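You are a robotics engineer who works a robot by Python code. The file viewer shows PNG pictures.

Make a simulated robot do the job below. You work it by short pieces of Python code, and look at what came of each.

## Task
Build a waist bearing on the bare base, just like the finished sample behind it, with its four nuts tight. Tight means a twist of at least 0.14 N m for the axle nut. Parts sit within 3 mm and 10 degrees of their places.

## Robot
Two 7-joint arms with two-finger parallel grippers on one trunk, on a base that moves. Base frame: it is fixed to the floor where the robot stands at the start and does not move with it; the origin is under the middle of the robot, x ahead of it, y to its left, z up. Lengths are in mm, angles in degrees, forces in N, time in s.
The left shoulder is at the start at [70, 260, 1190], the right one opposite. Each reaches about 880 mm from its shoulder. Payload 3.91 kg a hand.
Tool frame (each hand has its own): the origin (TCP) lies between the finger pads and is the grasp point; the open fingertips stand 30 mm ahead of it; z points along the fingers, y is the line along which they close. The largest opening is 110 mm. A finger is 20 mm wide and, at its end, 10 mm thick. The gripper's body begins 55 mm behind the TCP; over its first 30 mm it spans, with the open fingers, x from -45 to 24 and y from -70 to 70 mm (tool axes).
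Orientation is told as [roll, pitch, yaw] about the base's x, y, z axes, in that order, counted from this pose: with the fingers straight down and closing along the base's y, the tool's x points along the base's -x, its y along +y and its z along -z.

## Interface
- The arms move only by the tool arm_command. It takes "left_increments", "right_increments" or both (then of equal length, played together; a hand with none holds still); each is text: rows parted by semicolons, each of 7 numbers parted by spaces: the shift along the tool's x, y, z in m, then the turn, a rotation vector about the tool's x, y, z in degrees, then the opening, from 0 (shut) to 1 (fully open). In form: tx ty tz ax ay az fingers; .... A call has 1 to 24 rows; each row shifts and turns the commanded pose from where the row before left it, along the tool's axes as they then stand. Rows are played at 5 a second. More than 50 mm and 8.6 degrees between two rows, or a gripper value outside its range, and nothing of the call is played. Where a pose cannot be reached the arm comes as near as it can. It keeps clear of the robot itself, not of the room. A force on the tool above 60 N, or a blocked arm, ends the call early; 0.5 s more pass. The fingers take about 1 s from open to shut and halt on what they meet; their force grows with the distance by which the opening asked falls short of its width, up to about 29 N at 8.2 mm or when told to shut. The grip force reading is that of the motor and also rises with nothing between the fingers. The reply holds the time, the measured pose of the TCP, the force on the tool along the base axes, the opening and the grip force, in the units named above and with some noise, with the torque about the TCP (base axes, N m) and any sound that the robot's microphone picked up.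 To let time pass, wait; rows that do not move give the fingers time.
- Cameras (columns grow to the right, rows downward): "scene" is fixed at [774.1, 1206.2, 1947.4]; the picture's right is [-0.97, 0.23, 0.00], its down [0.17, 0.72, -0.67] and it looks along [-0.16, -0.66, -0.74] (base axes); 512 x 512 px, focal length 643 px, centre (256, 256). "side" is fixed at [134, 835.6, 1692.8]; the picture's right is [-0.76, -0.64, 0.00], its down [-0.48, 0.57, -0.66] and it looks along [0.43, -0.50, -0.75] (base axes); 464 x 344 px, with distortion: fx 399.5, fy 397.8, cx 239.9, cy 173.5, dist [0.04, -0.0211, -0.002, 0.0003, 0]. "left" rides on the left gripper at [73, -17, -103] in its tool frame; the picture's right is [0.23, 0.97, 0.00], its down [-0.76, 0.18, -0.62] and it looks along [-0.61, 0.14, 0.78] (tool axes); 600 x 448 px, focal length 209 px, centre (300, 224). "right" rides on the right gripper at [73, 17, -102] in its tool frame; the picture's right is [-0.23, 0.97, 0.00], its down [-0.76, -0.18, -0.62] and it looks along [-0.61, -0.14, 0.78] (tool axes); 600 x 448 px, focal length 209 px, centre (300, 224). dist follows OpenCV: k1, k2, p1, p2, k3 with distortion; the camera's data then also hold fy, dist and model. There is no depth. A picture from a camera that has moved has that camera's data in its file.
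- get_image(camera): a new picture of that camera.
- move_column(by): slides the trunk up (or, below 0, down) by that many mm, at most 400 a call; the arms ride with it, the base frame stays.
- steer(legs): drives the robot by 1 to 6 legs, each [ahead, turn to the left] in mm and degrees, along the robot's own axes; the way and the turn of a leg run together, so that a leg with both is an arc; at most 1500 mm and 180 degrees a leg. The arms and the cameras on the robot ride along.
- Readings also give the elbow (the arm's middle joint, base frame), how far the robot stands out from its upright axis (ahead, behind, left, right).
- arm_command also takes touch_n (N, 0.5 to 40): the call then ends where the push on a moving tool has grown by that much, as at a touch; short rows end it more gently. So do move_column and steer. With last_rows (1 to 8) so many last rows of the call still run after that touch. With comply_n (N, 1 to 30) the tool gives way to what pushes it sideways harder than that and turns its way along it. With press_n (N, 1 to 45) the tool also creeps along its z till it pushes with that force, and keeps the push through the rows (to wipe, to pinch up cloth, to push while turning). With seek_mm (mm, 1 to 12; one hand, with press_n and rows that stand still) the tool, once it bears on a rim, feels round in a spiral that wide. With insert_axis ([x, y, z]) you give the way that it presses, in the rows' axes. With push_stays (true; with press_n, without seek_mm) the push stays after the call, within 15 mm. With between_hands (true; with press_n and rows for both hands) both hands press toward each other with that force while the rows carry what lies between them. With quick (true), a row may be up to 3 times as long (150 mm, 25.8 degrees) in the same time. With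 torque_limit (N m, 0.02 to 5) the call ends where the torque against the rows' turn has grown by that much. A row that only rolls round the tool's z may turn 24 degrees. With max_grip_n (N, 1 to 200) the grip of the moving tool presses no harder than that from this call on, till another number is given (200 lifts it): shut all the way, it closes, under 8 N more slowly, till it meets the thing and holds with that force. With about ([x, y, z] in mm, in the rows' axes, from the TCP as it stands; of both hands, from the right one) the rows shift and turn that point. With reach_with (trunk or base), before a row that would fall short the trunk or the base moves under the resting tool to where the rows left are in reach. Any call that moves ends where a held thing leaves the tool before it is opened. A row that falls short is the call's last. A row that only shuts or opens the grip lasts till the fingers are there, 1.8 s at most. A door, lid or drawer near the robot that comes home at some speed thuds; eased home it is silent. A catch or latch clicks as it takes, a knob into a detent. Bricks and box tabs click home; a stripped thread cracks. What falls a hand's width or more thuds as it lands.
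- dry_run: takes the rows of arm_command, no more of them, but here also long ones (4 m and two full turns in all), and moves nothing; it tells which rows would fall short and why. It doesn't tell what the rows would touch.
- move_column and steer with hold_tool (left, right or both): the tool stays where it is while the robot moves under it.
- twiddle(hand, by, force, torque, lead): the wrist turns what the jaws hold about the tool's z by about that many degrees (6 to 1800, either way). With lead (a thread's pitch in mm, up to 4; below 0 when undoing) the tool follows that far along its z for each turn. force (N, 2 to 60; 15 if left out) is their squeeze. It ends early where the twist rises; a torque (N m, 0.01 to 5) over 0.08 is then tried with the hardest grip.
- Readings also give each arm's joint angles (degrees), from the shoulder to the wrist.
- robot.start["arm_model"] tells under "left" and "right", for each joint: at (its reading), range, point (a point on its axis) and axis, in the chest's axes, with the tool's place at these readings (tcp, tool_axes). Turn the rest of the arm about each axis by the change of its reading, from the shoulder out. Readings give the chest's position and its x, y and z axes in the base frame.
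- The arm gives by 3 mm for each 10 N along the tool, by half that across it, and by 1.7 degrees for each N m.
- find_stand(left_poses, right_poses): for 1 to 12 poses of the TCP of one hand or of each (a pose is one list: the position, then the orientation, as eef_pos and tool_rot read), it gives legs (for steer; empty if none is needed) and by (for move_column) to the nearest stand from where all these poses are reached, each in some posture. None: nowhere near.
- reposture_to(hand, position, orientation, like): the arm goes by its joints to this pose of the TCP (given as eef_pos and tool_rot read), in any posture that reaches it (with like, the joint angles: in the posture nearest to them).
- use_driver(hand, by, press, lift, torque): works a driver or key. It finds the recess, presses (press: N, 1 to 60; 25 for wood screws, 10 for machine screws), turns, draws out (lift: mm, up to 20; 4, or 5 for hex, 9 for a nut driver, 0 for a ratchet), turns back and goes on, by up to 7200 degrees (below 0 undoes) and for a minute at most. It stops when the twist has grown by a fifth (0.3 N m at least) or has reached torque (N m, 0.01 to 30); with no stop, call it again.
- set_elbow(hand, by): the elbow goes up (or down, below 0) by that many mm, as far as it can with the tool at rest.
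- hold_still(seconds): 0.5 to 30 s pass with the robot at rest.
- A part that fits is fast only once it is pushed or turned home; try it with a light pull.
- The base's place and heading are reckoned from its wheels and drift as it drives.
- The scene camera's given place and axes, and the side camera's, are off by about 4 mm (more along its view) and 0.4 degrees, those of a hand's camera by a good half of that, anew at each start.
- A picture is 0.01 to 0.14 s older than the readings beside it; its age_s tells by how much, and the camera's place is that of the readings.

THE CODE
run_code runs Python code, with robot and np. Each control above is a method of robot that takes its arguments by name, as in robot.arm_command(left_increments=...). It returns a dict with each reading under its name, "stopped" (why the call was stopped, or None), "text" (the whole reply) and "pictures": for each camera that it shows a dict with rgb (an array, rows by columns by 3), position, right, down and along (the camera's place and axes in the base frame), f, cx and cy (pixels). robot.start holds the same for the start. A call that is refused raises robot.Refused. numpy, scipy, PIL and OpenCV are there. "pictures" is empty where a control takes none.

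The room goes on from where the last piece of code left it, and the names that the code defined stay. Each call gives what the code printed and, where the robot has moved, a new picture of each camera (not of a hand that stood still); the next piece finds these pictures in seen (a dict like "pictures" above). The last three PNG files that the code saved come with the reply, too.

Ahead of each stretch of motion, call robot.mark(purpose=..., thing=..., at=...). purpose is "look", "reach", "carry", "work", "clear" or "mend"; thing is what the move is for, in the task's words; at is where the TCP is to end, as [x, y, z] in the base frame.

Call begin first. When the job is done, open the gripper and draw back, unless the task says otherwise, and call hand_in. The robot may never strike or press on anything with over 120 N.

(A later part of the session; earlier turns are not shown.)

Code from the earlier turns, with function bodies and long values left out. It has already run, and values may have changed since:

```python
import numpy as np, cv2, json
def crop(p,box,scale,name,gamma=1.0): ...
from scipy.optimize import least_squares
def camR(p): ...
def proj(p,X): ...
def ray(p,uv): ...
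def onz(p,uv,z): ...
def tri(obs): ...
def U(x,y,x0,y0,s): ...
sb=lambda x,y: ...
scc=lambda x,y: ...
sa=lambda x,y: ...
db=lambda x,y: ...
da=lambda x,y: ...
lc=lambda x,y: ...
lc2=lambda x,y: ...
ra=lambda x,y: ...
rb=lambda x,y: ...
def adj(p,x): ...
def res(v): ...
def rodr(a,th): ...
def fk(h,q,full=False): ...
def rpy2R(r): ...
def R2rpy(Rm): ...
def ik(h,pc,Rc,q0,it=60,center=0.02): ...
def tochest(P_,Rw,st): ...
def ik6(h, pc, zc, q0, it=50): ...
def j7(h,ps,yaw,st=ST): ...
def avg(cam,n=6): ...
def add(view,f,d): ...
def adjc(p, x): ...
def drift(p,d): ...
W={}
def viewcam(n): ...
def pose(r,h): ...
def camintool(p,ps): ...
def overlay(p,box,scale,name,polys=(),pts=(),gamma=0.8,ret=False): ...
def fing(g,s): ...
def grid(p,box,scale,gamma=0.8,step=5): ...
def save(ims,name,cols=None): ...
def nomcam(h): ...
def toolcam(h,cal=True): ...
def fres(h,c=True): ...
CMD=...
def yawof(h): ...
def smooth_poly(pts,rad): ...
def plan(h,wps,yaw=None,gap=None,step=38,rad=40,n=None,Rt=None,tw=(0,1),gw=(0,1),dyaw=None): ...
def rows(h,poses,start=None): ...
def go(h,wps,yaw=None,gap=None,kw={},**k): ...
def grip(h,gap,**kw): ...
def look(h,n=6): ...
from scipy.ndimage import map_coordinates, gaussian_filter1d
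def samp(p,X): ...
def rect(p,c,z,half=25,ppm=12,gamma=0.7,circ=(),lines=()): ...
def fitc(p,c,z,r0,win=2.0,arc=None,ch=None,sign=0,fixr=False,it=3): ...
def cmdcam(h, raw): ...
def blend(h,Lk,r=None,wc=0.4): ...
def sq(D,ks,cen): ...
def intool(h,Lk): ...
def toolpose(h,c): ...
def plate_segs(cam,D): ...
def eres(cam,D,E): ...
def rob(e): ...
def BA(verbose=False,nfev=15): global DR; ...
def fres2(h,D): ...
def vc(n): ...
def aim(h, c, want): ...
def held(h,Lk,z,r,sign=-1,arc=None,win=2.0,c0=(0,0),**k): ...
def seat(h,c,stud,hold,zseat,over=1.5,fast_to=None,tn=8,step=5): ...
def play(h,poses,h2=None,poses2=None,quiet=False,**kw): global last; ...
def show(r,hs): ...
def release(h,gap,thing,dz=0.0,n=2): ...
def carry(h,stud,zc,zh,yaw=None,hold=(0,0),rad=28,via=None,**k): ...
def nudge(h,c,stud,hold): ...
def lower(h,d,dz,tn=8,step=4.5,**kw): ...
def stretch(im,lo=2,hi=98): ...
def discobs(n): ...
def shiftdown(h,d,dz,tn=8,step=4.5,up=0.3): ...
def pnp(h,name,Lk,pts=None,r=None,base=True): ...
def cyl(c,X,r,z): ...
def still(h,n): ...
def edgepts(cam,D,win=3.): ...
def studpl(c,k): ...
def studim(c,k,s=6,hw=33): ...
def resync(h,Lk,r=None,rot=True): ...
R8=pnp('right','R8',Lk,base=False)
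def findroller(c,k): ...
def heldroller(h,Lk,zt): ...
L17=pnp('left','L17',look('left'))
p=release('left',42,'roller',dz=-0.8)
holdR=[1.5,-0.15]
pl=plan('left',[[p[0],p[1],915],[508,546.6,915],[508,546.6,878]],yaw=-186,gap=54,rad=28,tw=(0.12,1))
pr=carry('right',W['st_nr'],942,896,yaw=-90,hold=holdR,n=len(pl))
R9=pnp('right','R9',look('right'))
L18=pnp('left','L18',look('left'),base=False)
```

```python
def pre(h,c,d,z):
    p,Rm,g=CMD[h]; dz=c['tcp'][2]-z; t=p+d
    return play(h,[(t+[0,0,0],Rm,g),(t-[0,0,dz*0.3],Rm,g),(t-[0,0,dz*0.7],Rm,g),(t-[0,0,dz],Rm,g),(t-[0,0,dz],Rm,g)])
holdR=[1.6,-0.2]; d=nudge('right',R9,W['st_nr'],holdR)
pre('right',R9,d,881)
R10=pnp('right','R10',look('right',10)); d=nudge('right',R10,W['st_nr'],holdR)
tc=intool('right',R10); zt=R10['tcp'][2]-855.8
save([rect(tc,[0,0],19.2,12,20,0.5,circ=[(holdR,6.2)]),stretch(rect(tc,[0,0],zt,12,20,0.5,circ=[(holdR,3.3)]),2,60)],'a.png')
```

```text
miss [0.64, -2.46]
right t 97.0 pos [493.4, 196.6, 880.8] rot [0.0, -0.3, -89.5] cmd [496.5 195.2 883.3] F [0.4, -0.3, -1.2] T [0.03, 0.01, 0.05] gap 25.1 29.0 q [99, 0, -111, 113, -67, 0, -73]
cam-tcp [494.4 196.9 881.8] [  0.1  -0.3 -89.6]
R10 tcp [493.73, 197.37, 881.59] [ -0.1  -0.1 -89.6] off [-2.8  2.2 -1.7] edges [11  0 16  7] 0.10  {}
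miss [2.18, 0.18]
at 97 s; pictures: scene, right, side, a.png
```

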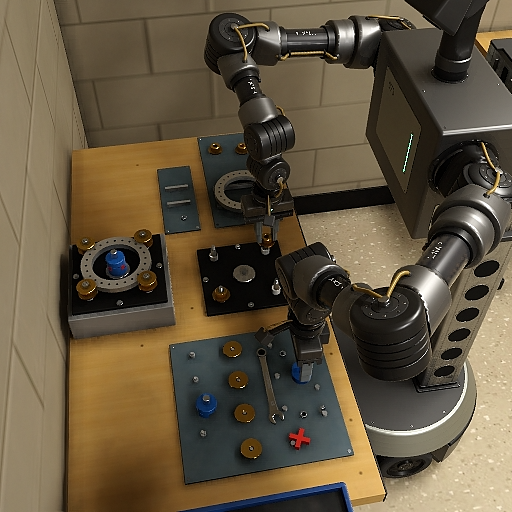

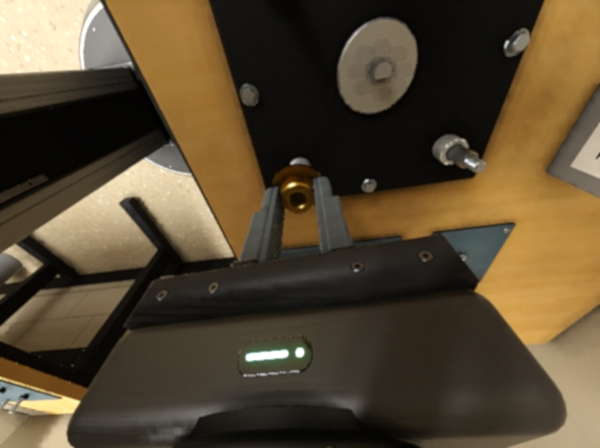

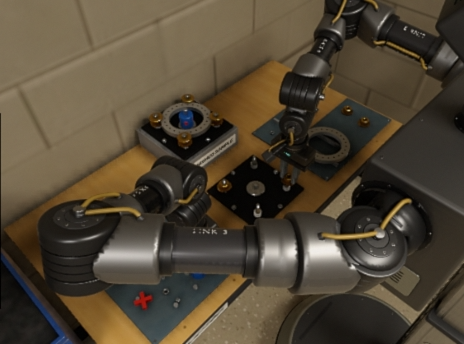

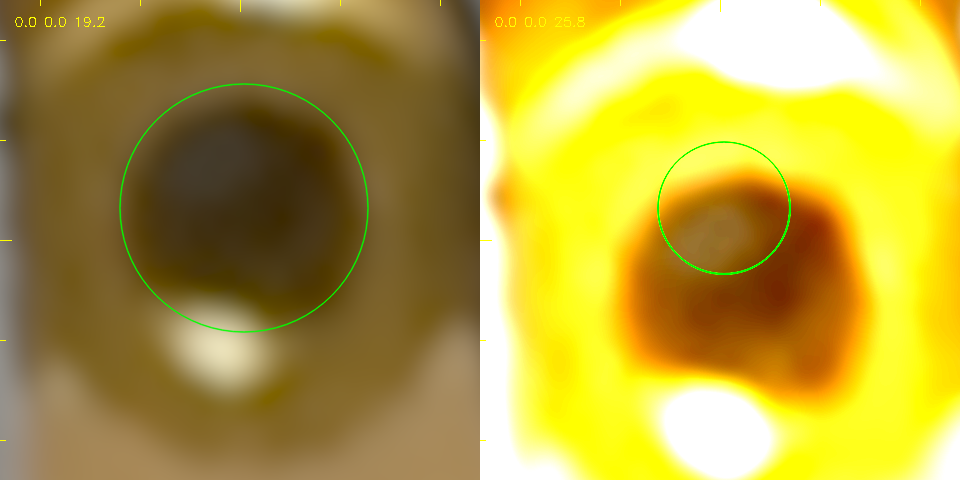

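```python
NV=[100]
def see(h,n=8,base=True):
    NV[0]+=1; return pnp(h,'%s%d'%(h[0].upper(),NV[0]),look(h,n),base=base)
def centre(h,c,stud,hold,tol=0.55,tries=3):
    for i in range(tries):
        d=nudge(h,c,stud,hold)
        if np.linalg.norm(d)<tol: break
        p,Rm,g=CMD[h]; play(h,[(p+d,Rm,g)]*2,quiet=True); c=see(h)
    else: d=nudge(h,c,stud,hold)
    return c,d
c,d=centre('right',R10,W['st_nr'],holdR)
tc=intool('right',c); zt=c['tcp'][2]-855.8
save([rect(tc,[0,0],19.2,12,20,0.5,circ=[(holdR,6.2)]),stretch(rect(tc,[0,0],zt,12,20,0.5,circ=[(holdR,3.3)]),2,60)],'a.png')
if np.linalg.norm(d)<0.7:
    lower('right',d,c['tcp'][2]-860.5+0.5,tn=14,step=3.5)
    c=see('right'); print(c['Rt'].T@(W['st_nr']-c['tcp'])); save(heldroller('right',c,19.5),'b.png',3)
```

```text
miss [2.18, 0.18]
cam-tcp [497.  196.5 881.7] [  0.1  -0.2 -89.4]
R101 tcp [495.77, 197.06, 881.39] [ -0.1  -0.1 -89.6] off [-2.9  1.7 -1.9] edges [11  0 16  6] 0.08  {}
miss [0.13, 0.49]
right t 99.1 pos [495.7, 196.7, 861.0] rot [0.0, -0.3, -89.5] cmd [498.8 195.9 861.9] F [-0.3, -1.1, 2.2] T [0.01, 0.03, -0.03] gap 25.1 29.1 q [97, -1, -113, 111, -67, -2, -75]
cam-tcp [496.  195.6 861.7] [  0.1  -0.4 -89.5]
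R102 tcp [495.58, 197.4, 861.01] [ -0.1  -0.1 -89.6] off [-3.2  1.5 -0.9] edges [11  0 15  7] 0.08  {}
[1.8 0.1 6. ]
in hand [-1.13, -0.91, 19.5] 8.65 0.14
in hand [1.19, 1.75, 19.5] 13 0.07
in hand [0.37, -0.69, 36.8] 20 0.1
at 99 s; pictures: scene, right, side, a.png, b.png
```

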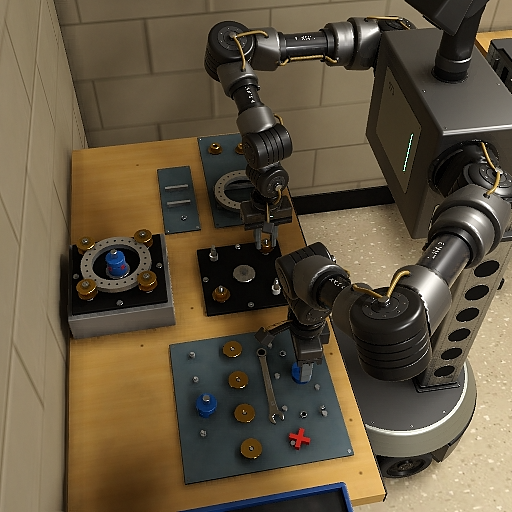

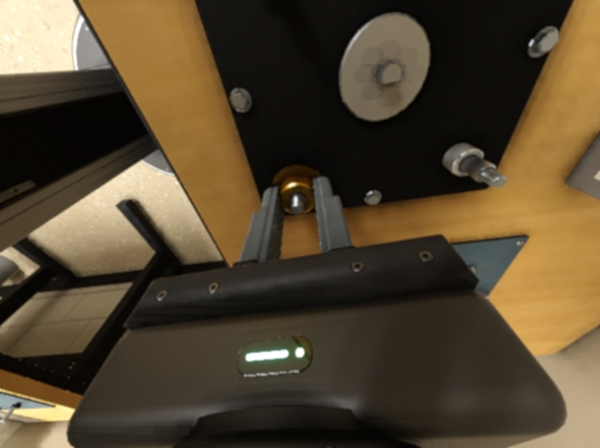

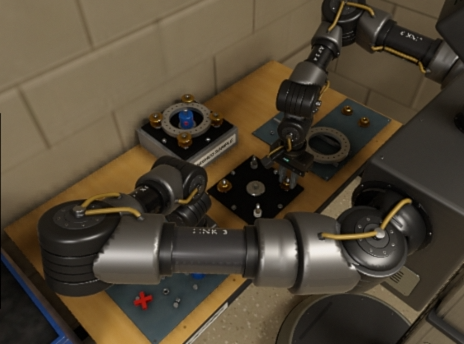

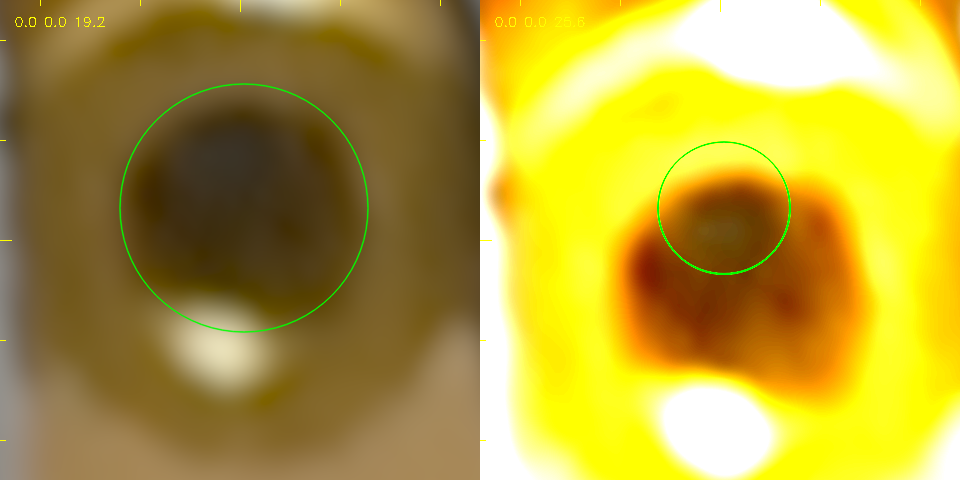

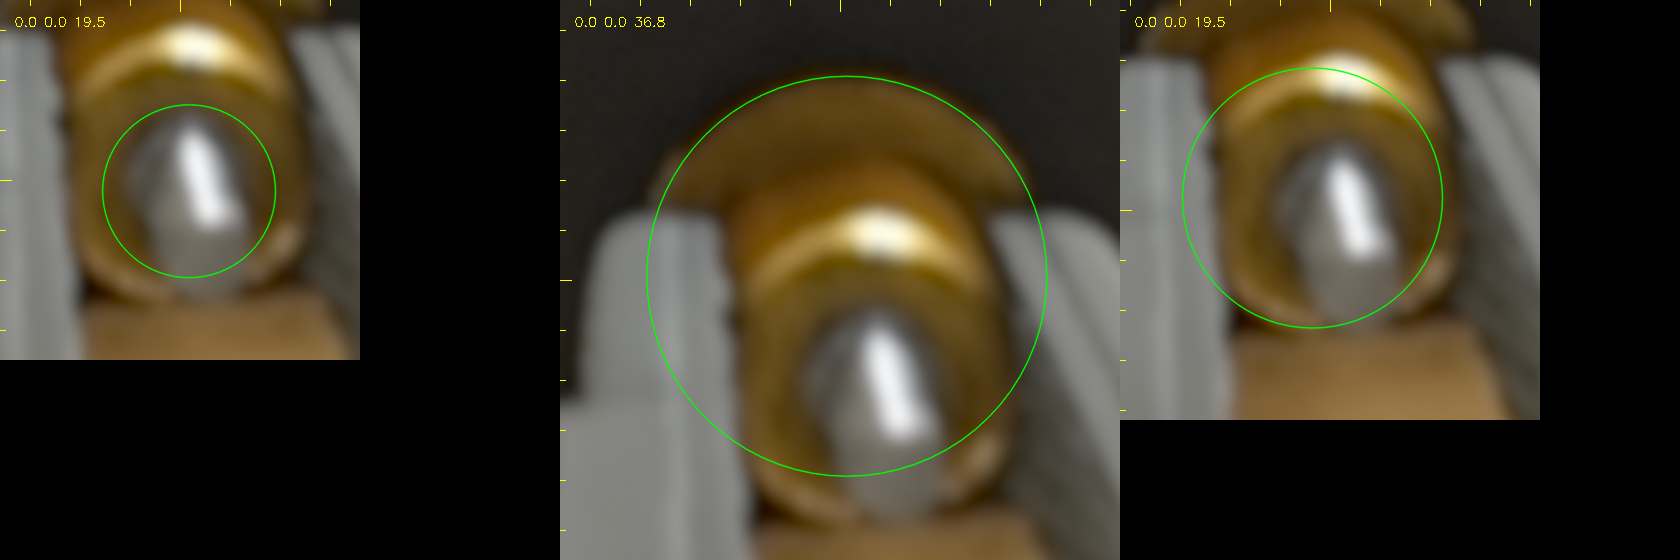

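```python
p=release('right',42,'roller',dz=0.3)
L3c=vc('L3'); G1c=vc('G1')
def rpx(c,z,half,ppm,u,v): return np.array([c[0]+half-v/ppm,c[1]+half-u/ppm,z])
o18=lambda u,v: proj(L18,rpx([508.0,547.4],831,28,10,u-560,v))[0]
J={'in1':[(L3c,(317.7,54.8)),(L18,o18(805,345))],'a1':[(L3c,(315.2,17.0)),(L18,o18(656,345))],'b1':[(L3c,(290.2,58.5)),(L18,o18(801,503))],
   'in2':[(L3c,(334.3,73.0)),(L18,o18(900,253))],'a2':[(L3c,(361.5,69.3)),(L18,o18(896,100))],'b2':[(L3c,(334.7,103.8)),(L18,o18(1052,248))]}
for k,o in J.items(): print(k,tri(o))
save([rect(c_,[508,547],z,25,8,0.6) for z in (821,833) for c_ in (L3c,G1c,L18)],'a.png',3)
robot.mark(purpose='reach',thing='roller',at=[534.5,-213,843])
pr=plan('right',[[p[0],p[1],915],[536,-215,915],[536,-215,876]],yaw=-90,gap=42,rad=28)
play('right',pr)
R11=see('right',base=False)
X=findroller(R11,'lo4'); findroller(R8,'lo3'); findroller(R8,'lo4')
```

```text
in1 (array([503.5, 551.5, 834.7]), [[0.1, 1.0], [-0.6, -0.0]])
a1 (array([503.2, 566. , 834.2]), [[0.1, 1.2], [-0.5, -0.0]])
b1 (array([488.8, 551.8, 835.7]), [[0.1, 0.7], [-0.4, -0.0]])
in2 (array([512.3, 542.4, 834.2]), [[0.1, 1.4], [-0.8, -0.1]])
a2 (array([527.2, 542.5, 834.1]), [[0.0, 0.9], [-0.5, -0.1]])
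b2 (array([512.4, 527.2, 833.4]), [[0.1, 0.9], [-0.6, -0.1]])
right t 103.2 pos [533.0, -213.0, 876.9] rot [0.0, -0.3, -89.5] cmd [ 536. -215.  876.] F [0.1, -0.3, -0.7] T [-0.01, 0.0, -0.01] gap 42.1 0.1 q [106, 56, -125, 107, -66, 2, -136]
cam-tcp [ 534.  -213.8  877.3] [  0.1  -0.2 -89.6]
R103 tcp [534.5, -214.04, 876.67] [  0.   -0.2 -89.7] off [-1.5  1.   0.7] edges [0 0 0 0] 0.00  {}
lo4 [ 536.  -213.6  823. ] 5.9 0.16 [ 535.7 -215.1  806. ] 20.77 0.04
lo3 [ 462.3 -197.3  823. ] 6.21 0.1 [ 461.7 -198.1  806. ] 20.03 0.07
lo4 [ 535.7 -214.2  823. ] 5.79 0.14 [ 536.8 -216.7  806. ] 20.68 0.07
at 103 s; pictures: scene, right, side, a.png
```

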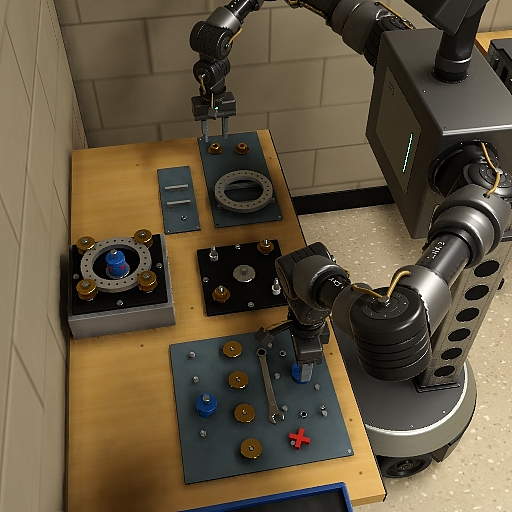

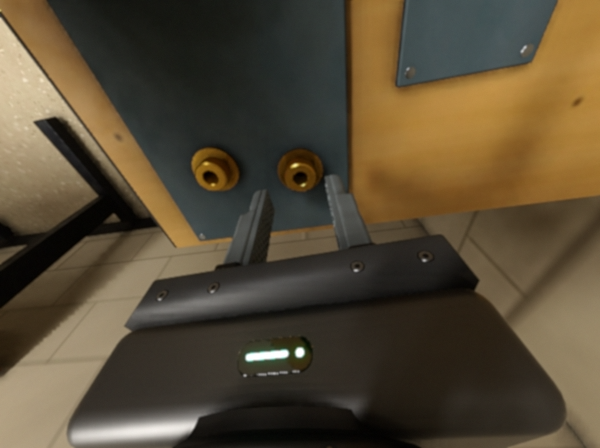

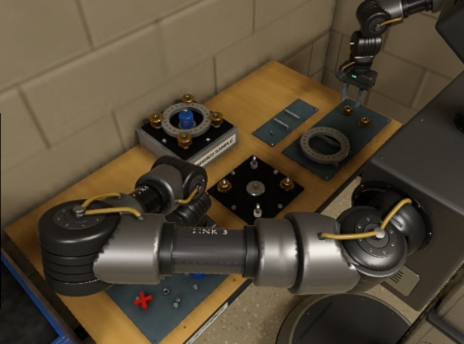

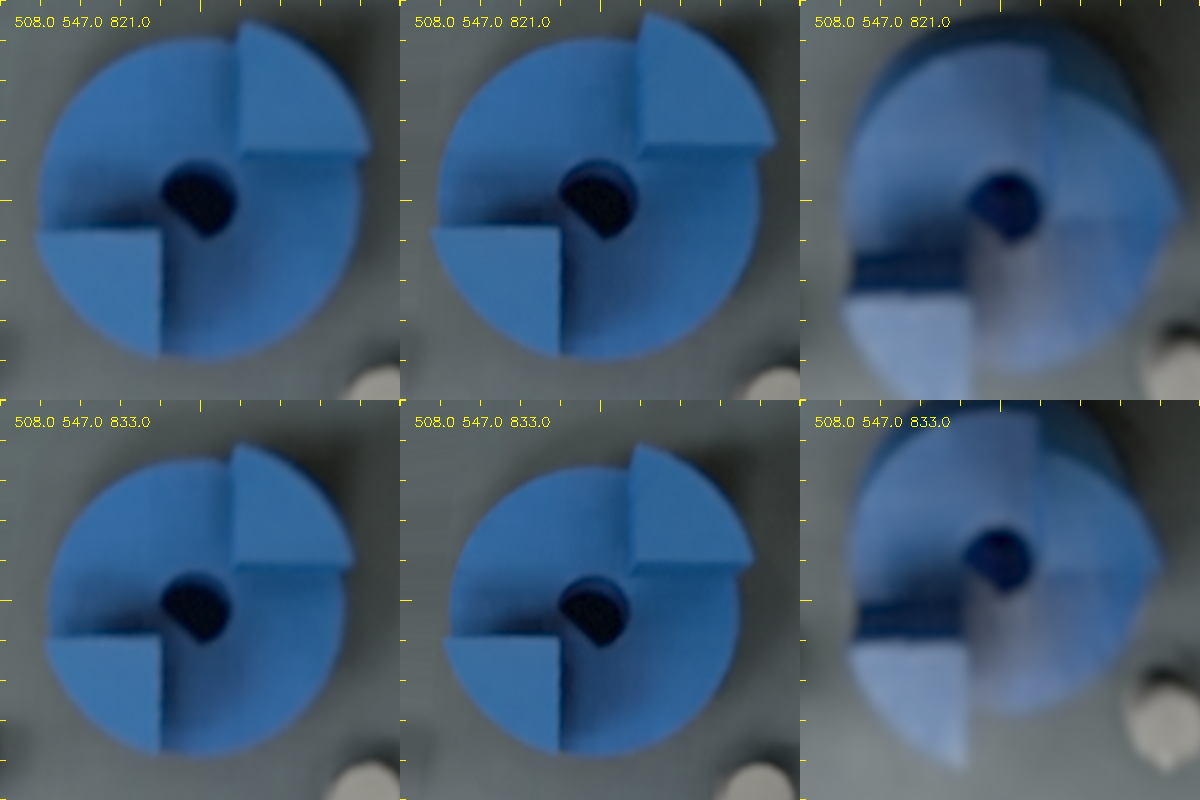

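```python
def fitline(c,A_,B_,z,win=1.5,ch=None,sign=0):
    A_,B_=np.array(A_[:2],float),np.array(B_[:2],float); t=(B_-A_)/np.linalg.norm(B_-A_); n=np.array([-t[1],t[0]])
    s=np.arange(-win,win+.01,0.04); u=np.linspace(0,1,25); Pq=A_+(B_-A_)*u[:,None]
    X=np.concatenate([Pq[:,None,:]+s[None,:,None]*n,np.full((len(u),len(s),1),float(z))],-1)
    G=gaussian_filter1d(samp(c,X),5,axis=1,order=1); g=np.linalg.norm(G,axis=2) if sign==0 else sign*(G@np.array(ch or [1,1,1.]))
    o=s[g.argmax(1)]; L_=u*np.linalg.norm(B_-A_)
    so=least_squares(lambda v:v[0]+v[1]*(L_-L_.mean())-o,[np.median(o),0],loss='cauchy',f_scale=0.1)
    return (A_+B_)/2+n*so.x[0],np.degrees(np.arctan2(t[1],t[0])+np.arctan(so.x[1])),np.median(np.abs(so.fun))
for n in ['L11','L12','R102','R9']:
    c=vc(n); print(n,fitline(c,[558,255],[564,254.7],832,1.5,sign=1), fitc(c,W['disc'],832,5,1.5,sign=-1,arc=[(20,200)]))
for c in (L3c,G1c):
    print([np.round(fitline(c,a,b,834)[1],1) for a,b in [((503.4,553.5),(503.4,564)),((501.5,551.6),(490.5,551.6)),((514,542.5),(525,542.5)),((512.4,540.5),(512.4,529.5))]])
Xh,rr,e=fitc(L18,[508,547],822,20,2,arc=[(10,85),(195,260)],fixr=True); print(Xh,fitc(L18,[508,547],822,5,1.5,sign=1,arc=[(-150,60)]))
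tl=aim('left',L18,[Xh[0],Xh[1],838.3]); tr=aim('right',R11,[X[0],X[1]-0.5,842.8])
robot.mark(purpose='reach',thing='coupling hub',at=tl.tolist())
pl=plan('left',[tl+[0,0,16],tl],n=5); pr=plan('right',[tr+[0,0,14],tr],n=5)
play('left',pl,'right',pr,quiet=True)
play('left',[(tl,pl[-1][1],0)],'right',[(tr,pr[-1][1],0)])
G7=see('left',base=False); G8=see('right',base=False)
save(heldroller('right',G8,G8['tcp'][2]-823.5),'a.png',3)
tc=intool('left',G7); save([rect(tc,[0,0],G7['tcp'][2]-z,26,10,0.6) for z in (822,834)],'b.png')
```

```text
L11 (array([561. , 254.9]), np.float64(-2.7870457178526484), np.float64(0.029598409621619214)) (array([560.7, 258. , 832. ]), np.float64(4.942426630610678), np.float64(0.04938108562729493))
L12 (array([561., 255.]), np.float64(-0.4815751688352909), np.float64(0.04419722737903875)) (array([560.3, 258. , 832. ]), np.float64(4.93888108925675), np.float64(0.043382458555011987))
R102 (array([561. , 254.8]), np.float64(-1.5756759180491446), np.float64(0.02284261858644282)) (array([561.1, 258. , 832. ]), np.float64(4.949406494438016), np.float64(0.046127199541020736))
R9 (array([561. , 254.7]), np.float64(-1.829911262752061), np.float64(0.03344652069904391)) (array([561.1, 257.9, 832. ]), np.float64(4.949418622778867), np.float64(0.07394909381662151))
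[np.float64(90.6), np.float64(179.2), np.float64(-0.4), np.float64(-90.6)]
[np.float64(90.6), np.float64(179.5), np.float64(0.3), np.float64(-90.7)]
[507.7 546.4 822. ] (array([507.4, 546.4, 822. ]), np.float64(4.727013398090123), np.float64(0.044107659472022664))
left t 105.7 pos [508.4, 544.1, 838.5] rot [0.1, -0.2, 174.3] cmd [506.5 546.1 839.9] F [-0.6, 0.3, 1.0] T [-0.03, 0.01, 0.01] gap 38.6 28.9 q [99, 50, -125, 129, -64, -12, -16]
right t 105.7 pos [536.2, -215.3, 841.6] rot [0.0, -0.3, -89.5] cmd [ 537.5 -215.1  842.1] F [-0.9, 0.0, 0.4] T [-0.06, 0.01, -0.01] gap 24.7 28.9 q [101, 55, -124, 104, -64, 0, -138]
cam-tcp [508.5 546.4 838. ] [ -0.   -0.2 174.2]
L104 tcp [507.69, 545.59, 838.9] [  0.   -0.1 174.2] off [ 1.2 -0.5 -1. ] edges [0 0 0 0] 0.00  {}
cam-tcp [ 537.4 -214.7  840.9] [  0.1  -0.2 -89.5]
R105 tcp [537.06, -215.04, 841.61] [  0.   -0.2 -89.7] off [-0.4  0.  -0.5] edges [0 0 0 0] 0.00  {}
in hand [1.84, -0.03, 18.11] 6.0 0.15
in hand [2.1, 0.29, 18.11] 13 0.04
in hand [0.7, -0.44, 35.41] 20 0.04
at 106 s; pictures: scene, right, left, side, a.png, b.png
```

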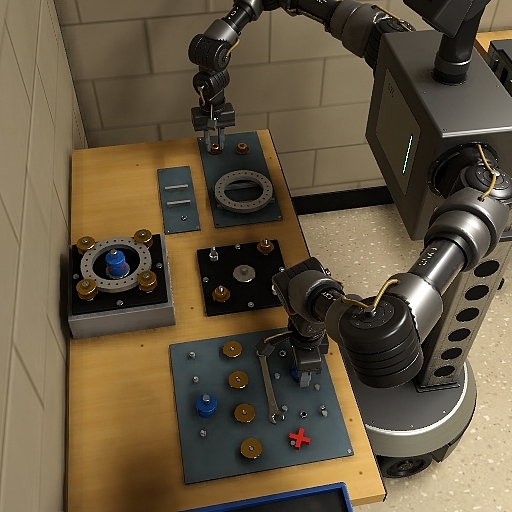

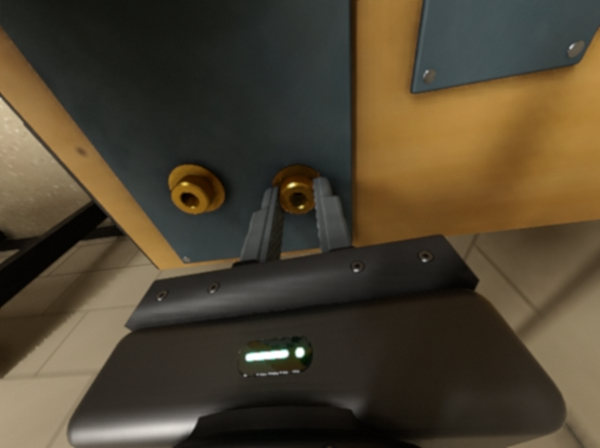

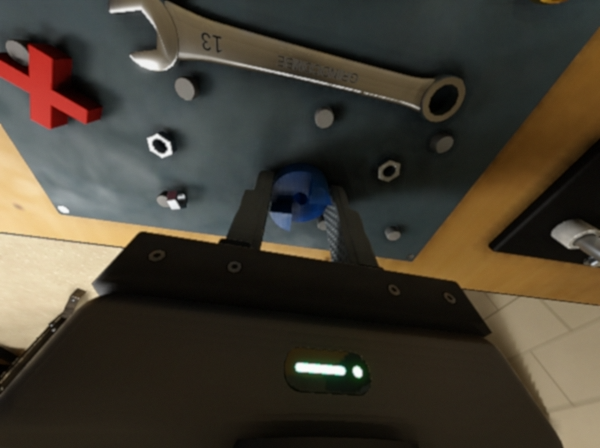

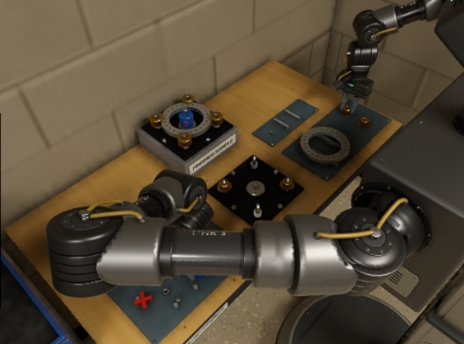

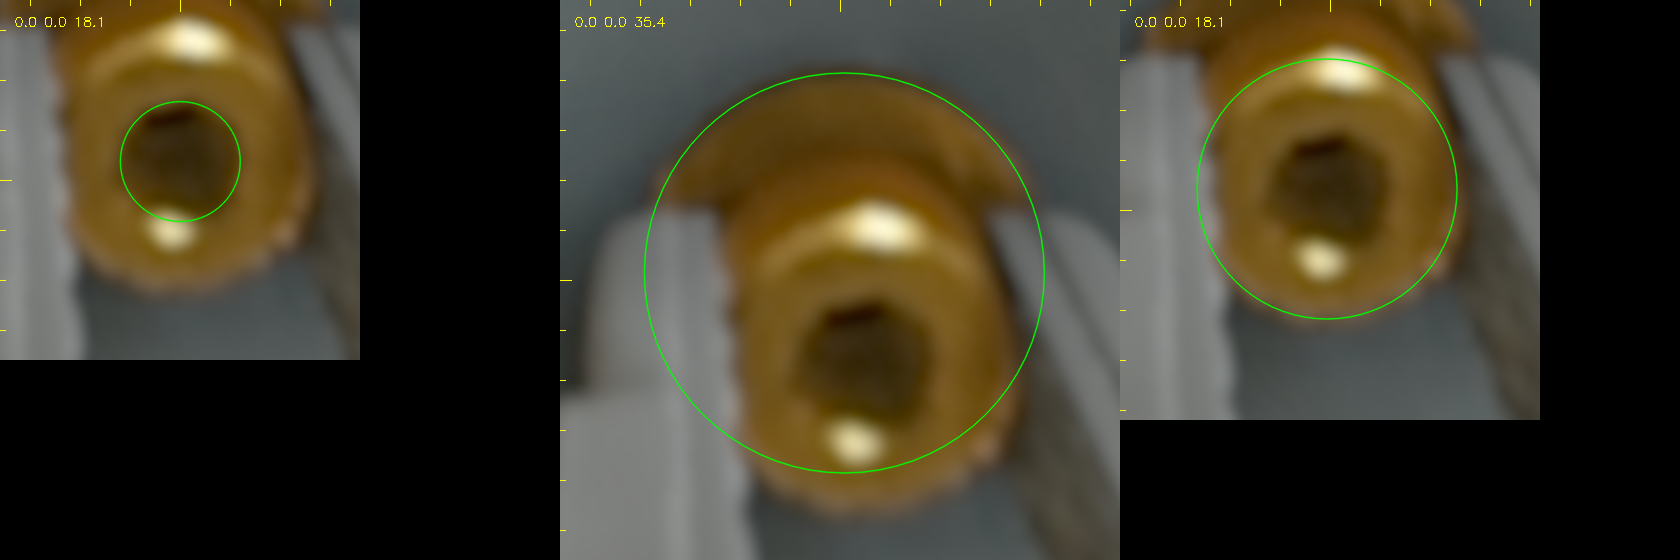

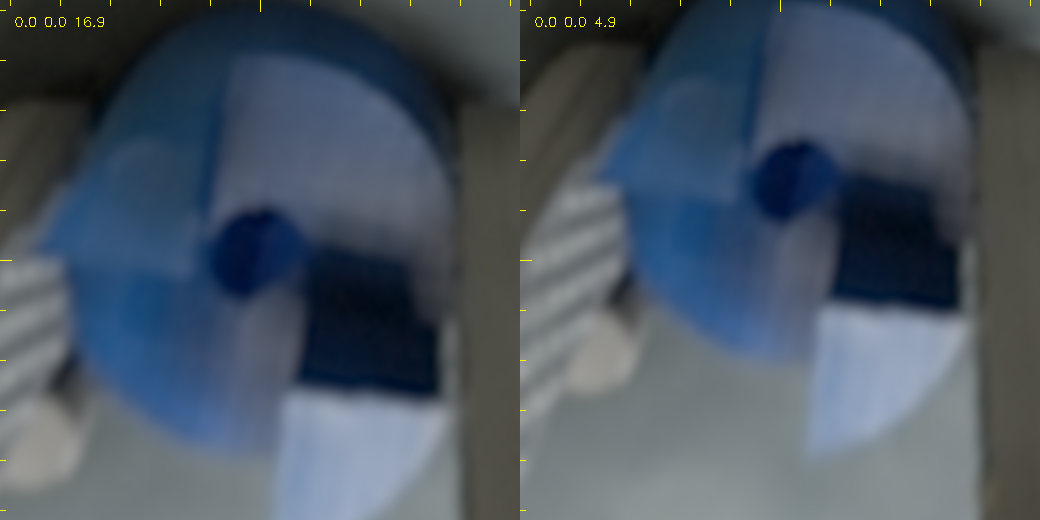

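```python
tc=intool('left',G7); zf=G7['tcp'][2]-822
print(fitc(tc,[0.5,0],zf,20,2,arc=[(-85,0),(100,170)],fixr=True),fitc(tc,[0.5,0],zf,4.8,1.5,sign=1,arc=[(-60,150)]))
W['shaft']=np.array([561.15,257.95,831.5])
holdL=[0.6,0.0]
robot.mark(purpose='carry',thing='coupling hub',at=[561,258,850])
play('left',carry('left',W['shaft'],925,872,yaw=-53.5,hold=holdL))
L19=see('left',12); tc=intool('left',L19)
print(fitc(tc,[0.5,0],zf,20,2,arc=[(-85,0),(100,170)],fixr=True),fitc(tc,[0.5,0],zf,4.8,1.5,sign=1,arc=[(-60,150)]))
save([rect(tc,[0,0],z,26,10,0.6) for z in (zf,zf-12)],'b.png')
d=nudge('left',L19,W['shaft'],holdL)
```

```text
(array([ 0.5, -0.1, 16.9]), 20, np.float64(0.07664832053809738)) (array([ 0.2, -0. , 16.9]), np.float64(5.03450416634149), np.float64(0.06394980128776051))
left t 110.8 pos [563.5, 256.8, 868.9] rot [0.1, 0.2, -53.4] cmd [561.5 257.5 872. ] F [-0.3, 0.3, -1.3] T [0.01, 0.0, 0.0] gap 38.6 28.9 q [97, 5, -111, 103, -68, 3, 139]
cam-tcp [564.3 258.  870. ] [  0.1   0.2 -53.3]
L106 tcp [563.66, 257.97, 870.12] [  0.1   0.1 -53.3] off [ 2.2  0.5 -1.9] edges [ 8 18 15  0] 0.04  {}
(array([-0. , -0. , 16.9]), 20, np.float64(0.16208674037281057)) (array([-0.3,  0.5, 16.9]), np.float64(3.959881820467759), np.float64(0.16110589952975743))
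miss [-2.15, -0.5]
at 111 s; pictures: scene, left, side, b.png
```

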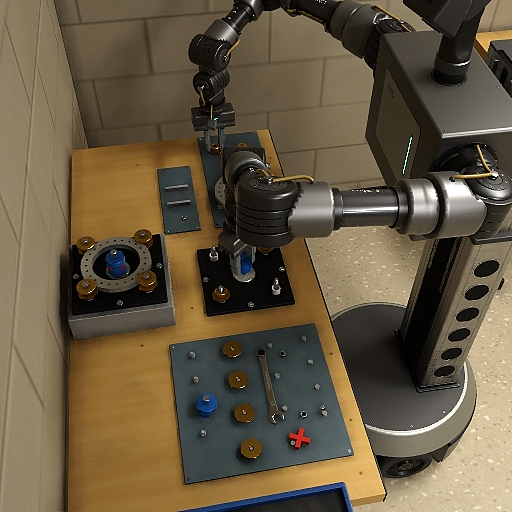

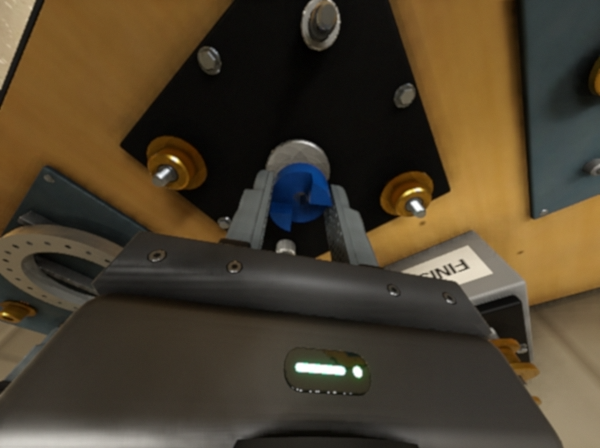

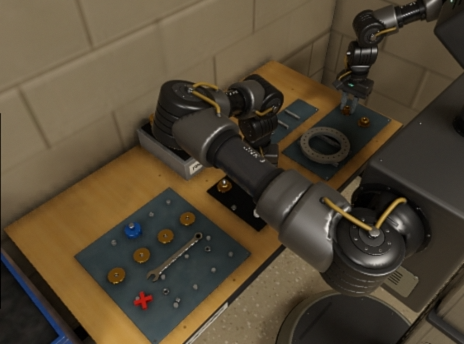

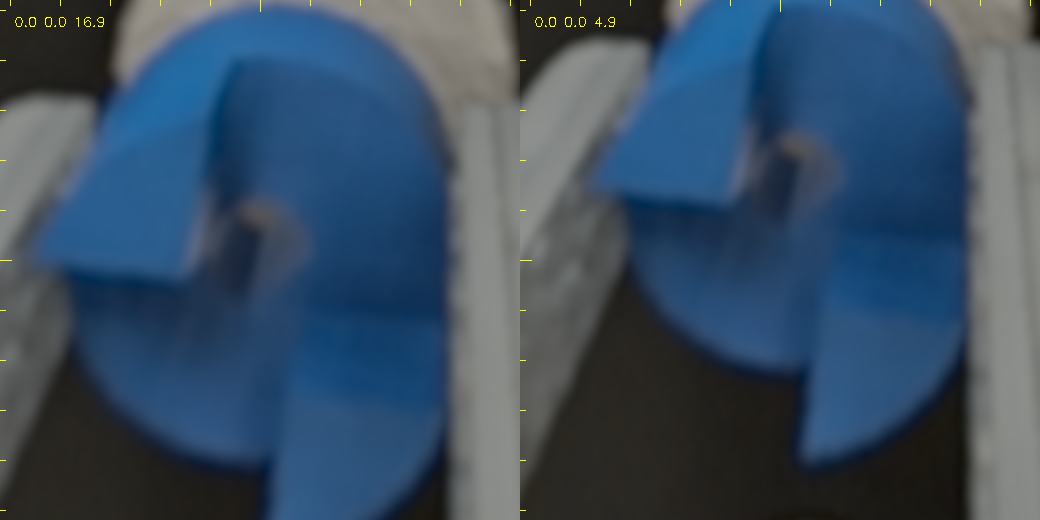

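```python
holdL=[0.4,0.1]; d=nudge('left',L19,W['shaft'],holdL)
p,Rm,g=CMD['left']; Rm=rpy2R([-0.05,-0.1,-53.7]); t=p+d-[0,0,3.5]
play('left',[(p+d-[0,0,1.5],Rm,g),(t,Rm,g),(t,Rm,g)])
c,d=centre('left',see('left'),W['shaft'],holdL,tol=0.45)
lower('left',d,c['tcp'][2]-850+0.7,tn=12,step=3)
c=see('left'); print(c['Rt'].T@(W['shaft']-c['tcp'])); tc=intool('left',c)
save([rect(tc,[0,0],z,26,10,0.6) for z in (zf,zf-12)],'b.png')
```

```text
miss [-2.35, -0.4]
left t 111.6 pos [561.4, 255.9, 867.2] rot [0.1, 0.2, -53.4] cmd [559.2 257.1 868.5] F [-0.4, -0.2, -1.0] T [0.02, -0.03, -0.01] gap 38.6 28.4 q [97, 5, -111, 103, -68, 2, 139]
cam-tcp [561.3 255.2 866.5] [  0.1   0.2 -53.2]
L107 tcp [561.06, 256.24, 866.77] [  0.1   0.1 -53.4] off [ 1.9 -0.8 -1.7] edges [ 7 17 15  3] 0.06  {}
miss [0.24, 1.33]
cam-tcp [561.4 256.1 865.5] [  0.    0.1 -53.3]
L108 tcp [561.67, 257.39, 866.32] [  0.1   0.1 -53.4] off [ 2.3 -1.  -2.2] edges [ 7 17 16  0] 0.05  {}
miss [-0.37, 0.18]
left t 113.7 pos [561.4, 258.4, 850.0] rot [-0.2, 0.0, -53.4] cmd [559.  258.6 851.5] F [-0.4, -2.3, 0.3] T [-0.07, 0.04, 0.01] gap 38.6 29.2 q [96, 5, -113, 102, -67, 1, 138]
cam-tcp [561.6 257.3 849.5] [ -0.2  -0.  -53.4]
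L109 tcp [561.71, 257.83, 850.13] [ -0.1  -0.1 -53.4] off [ 2.7 -0.7 -1.3] edges [ 5 18 15  4] 0.05  {}
[ 0.5 -0.3 18.6]
at 114 s; pictures: scene, left, side, b.png
```

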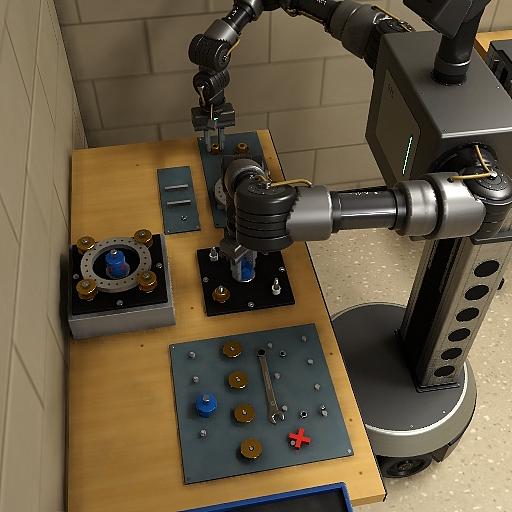

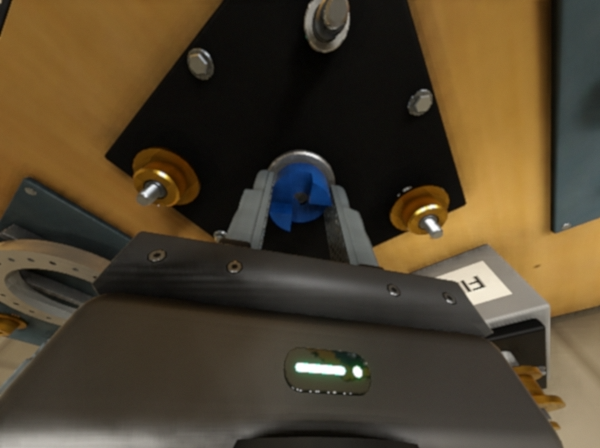

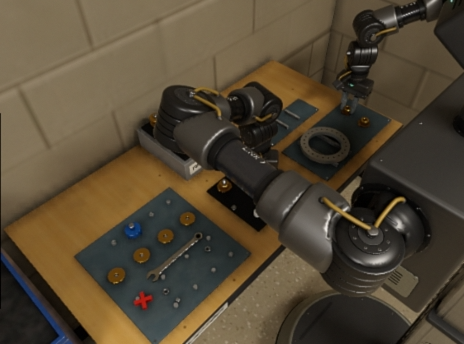

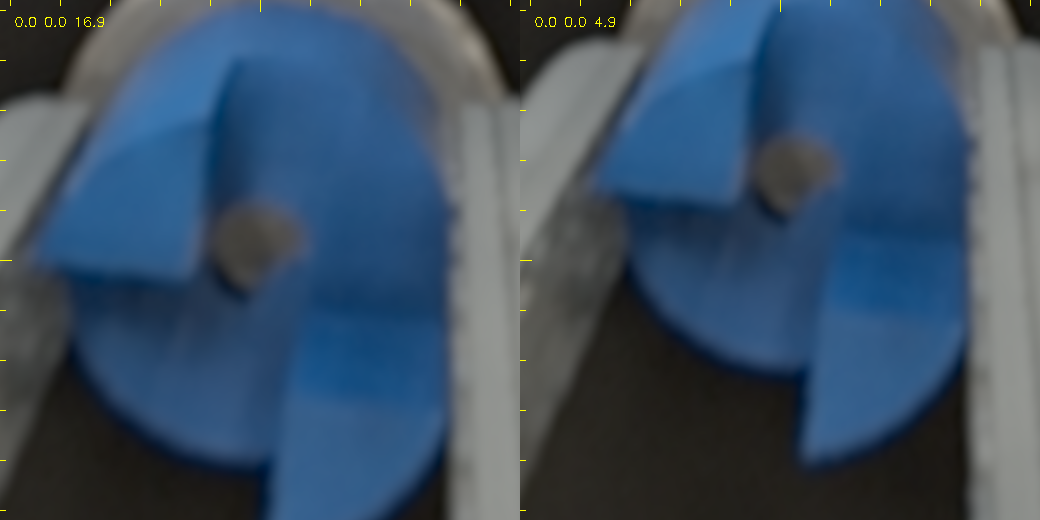

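```python
print(W['spider'],W['hubB_shaft'])
ns=['L10','G3','L18','L104','L13','G5']
save([rect(vc(n),[552,683],817,30,6.5,0.6) for n in ns],'a.png',3)
save([rect(viewcam(n),[710,577],z,35,4.3,0.6) for n,z in [('L2',833),('L10',833),('L7',833),('scene',833),('R2',833),('L13',833),('left',833),('side',833)]],'b.png',4)
```

```text
[552.  682.8 816.9] [709.  577.  850.2]
at 114 s; pictures: a.png, b.png
```

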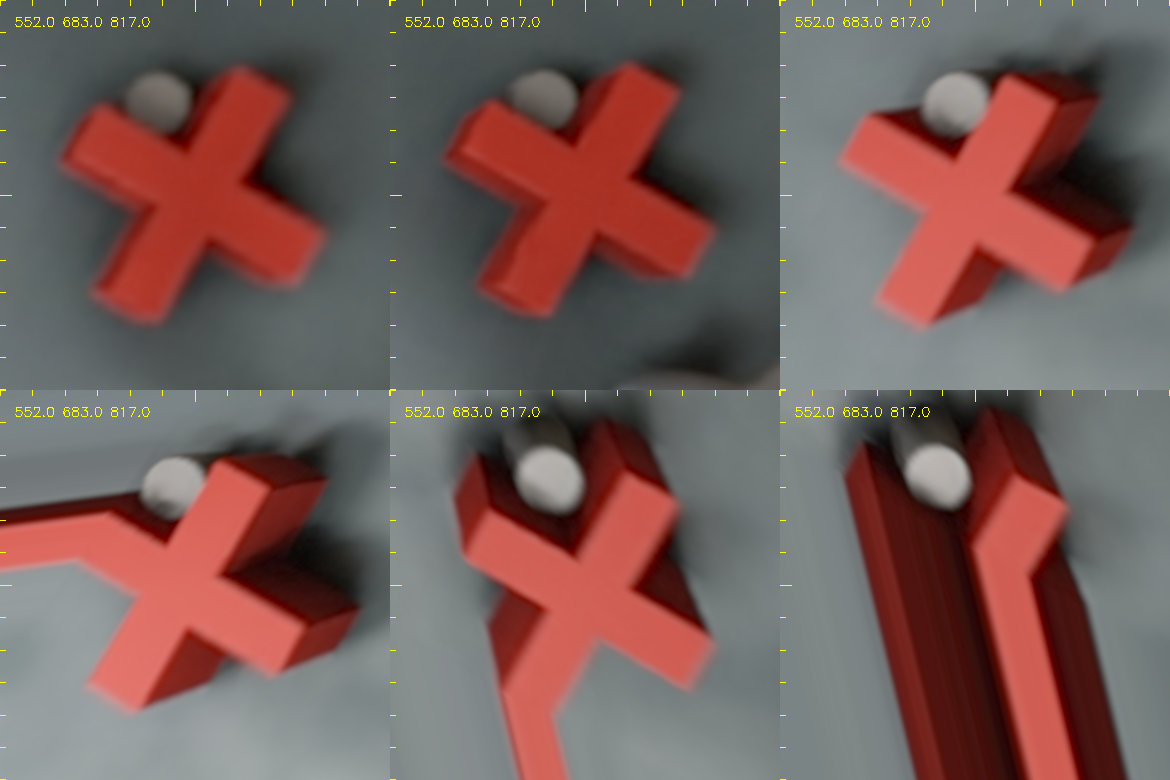

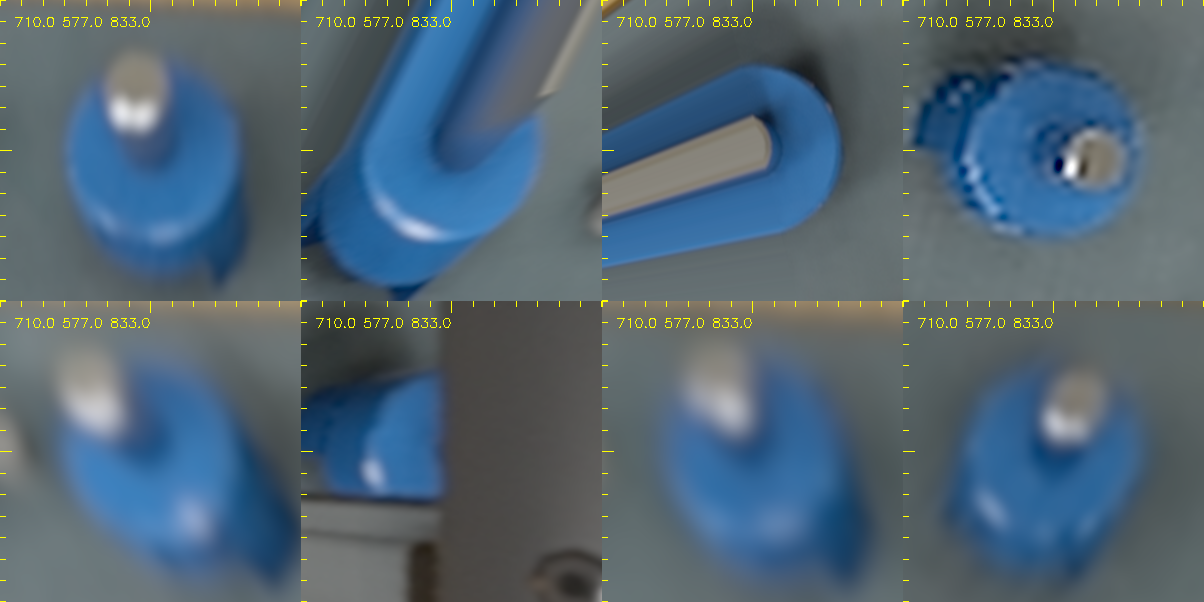

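```python
p=release('left',54,'coupling hub',dz=-0.6)
holdR=[2.3,0.15]
robot.mark(purpose='carry',thing='roller',at=[502.4,323.4,860])
pr=carry('right',W['st_nl'],942,898,yaw=-90,hold=holdR)
pl=plan('left',[[p[0],p[1],920],[551,682,910],[551,682,872]],yaw=-30,gap=52,rad=28,tw=(0.15,0.9)); print(len(pl),len(pr))
play('left',pl,'right',pr)
R12=see('right'); L20=see('left',base=False)
d=nudge('right',R12,W['st_nl'],holdR)
save([rect(L20,[552,683],817,30,12,0.6)],'a.png')
save([studim(R12,'st_nl',7,45)],'c.png')
```

```text
15 19
left t 118.5 pos [550.9, 681.4, 869.3] rot [0.1, 0.1, -29.8] cmd [551. 682. 872.] F [1.2, 0.2, 0.2] T [0.02, 0.04, 0.03] gap 52.0 0.1 q [105, 68, -123, 113, -70, -2, 108]
right t 118.5 pos [500.6, 323.4, 894.4] rot [0.0, -0.3, -89.5] cmd [502.3 321.1 898. ] F [-0.7, 0.3, -0.1] T [0.02, 0.01, 0.0] gap 24.7 29.2 q [100, -18, -108, 93, -69, 9, -74]
cam-tcp [500.4 323.7 895.9] [  0.1  -0.3 -89.5]
R110 tcp [499.83, 323.85, 896.17] [ -0.1  -0.1 -89.5] off [-2.4  2.8 -1.8] edges [15 13  7  0] 0.20  {}
cam-tcp [549.8 681.5 870.7] [  0.1   0.1 -29.9]
L111 tcp [550.61, 681.68, 870.8] [  0.1   0.1 -29.9] off [-0.4 -0.3 -1.2] edges [0 0 0 0] 0.00  {}
miss [2.45, -2.79]
at 119 s; pictures: scene, right, left, side, a.png, c.png
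```

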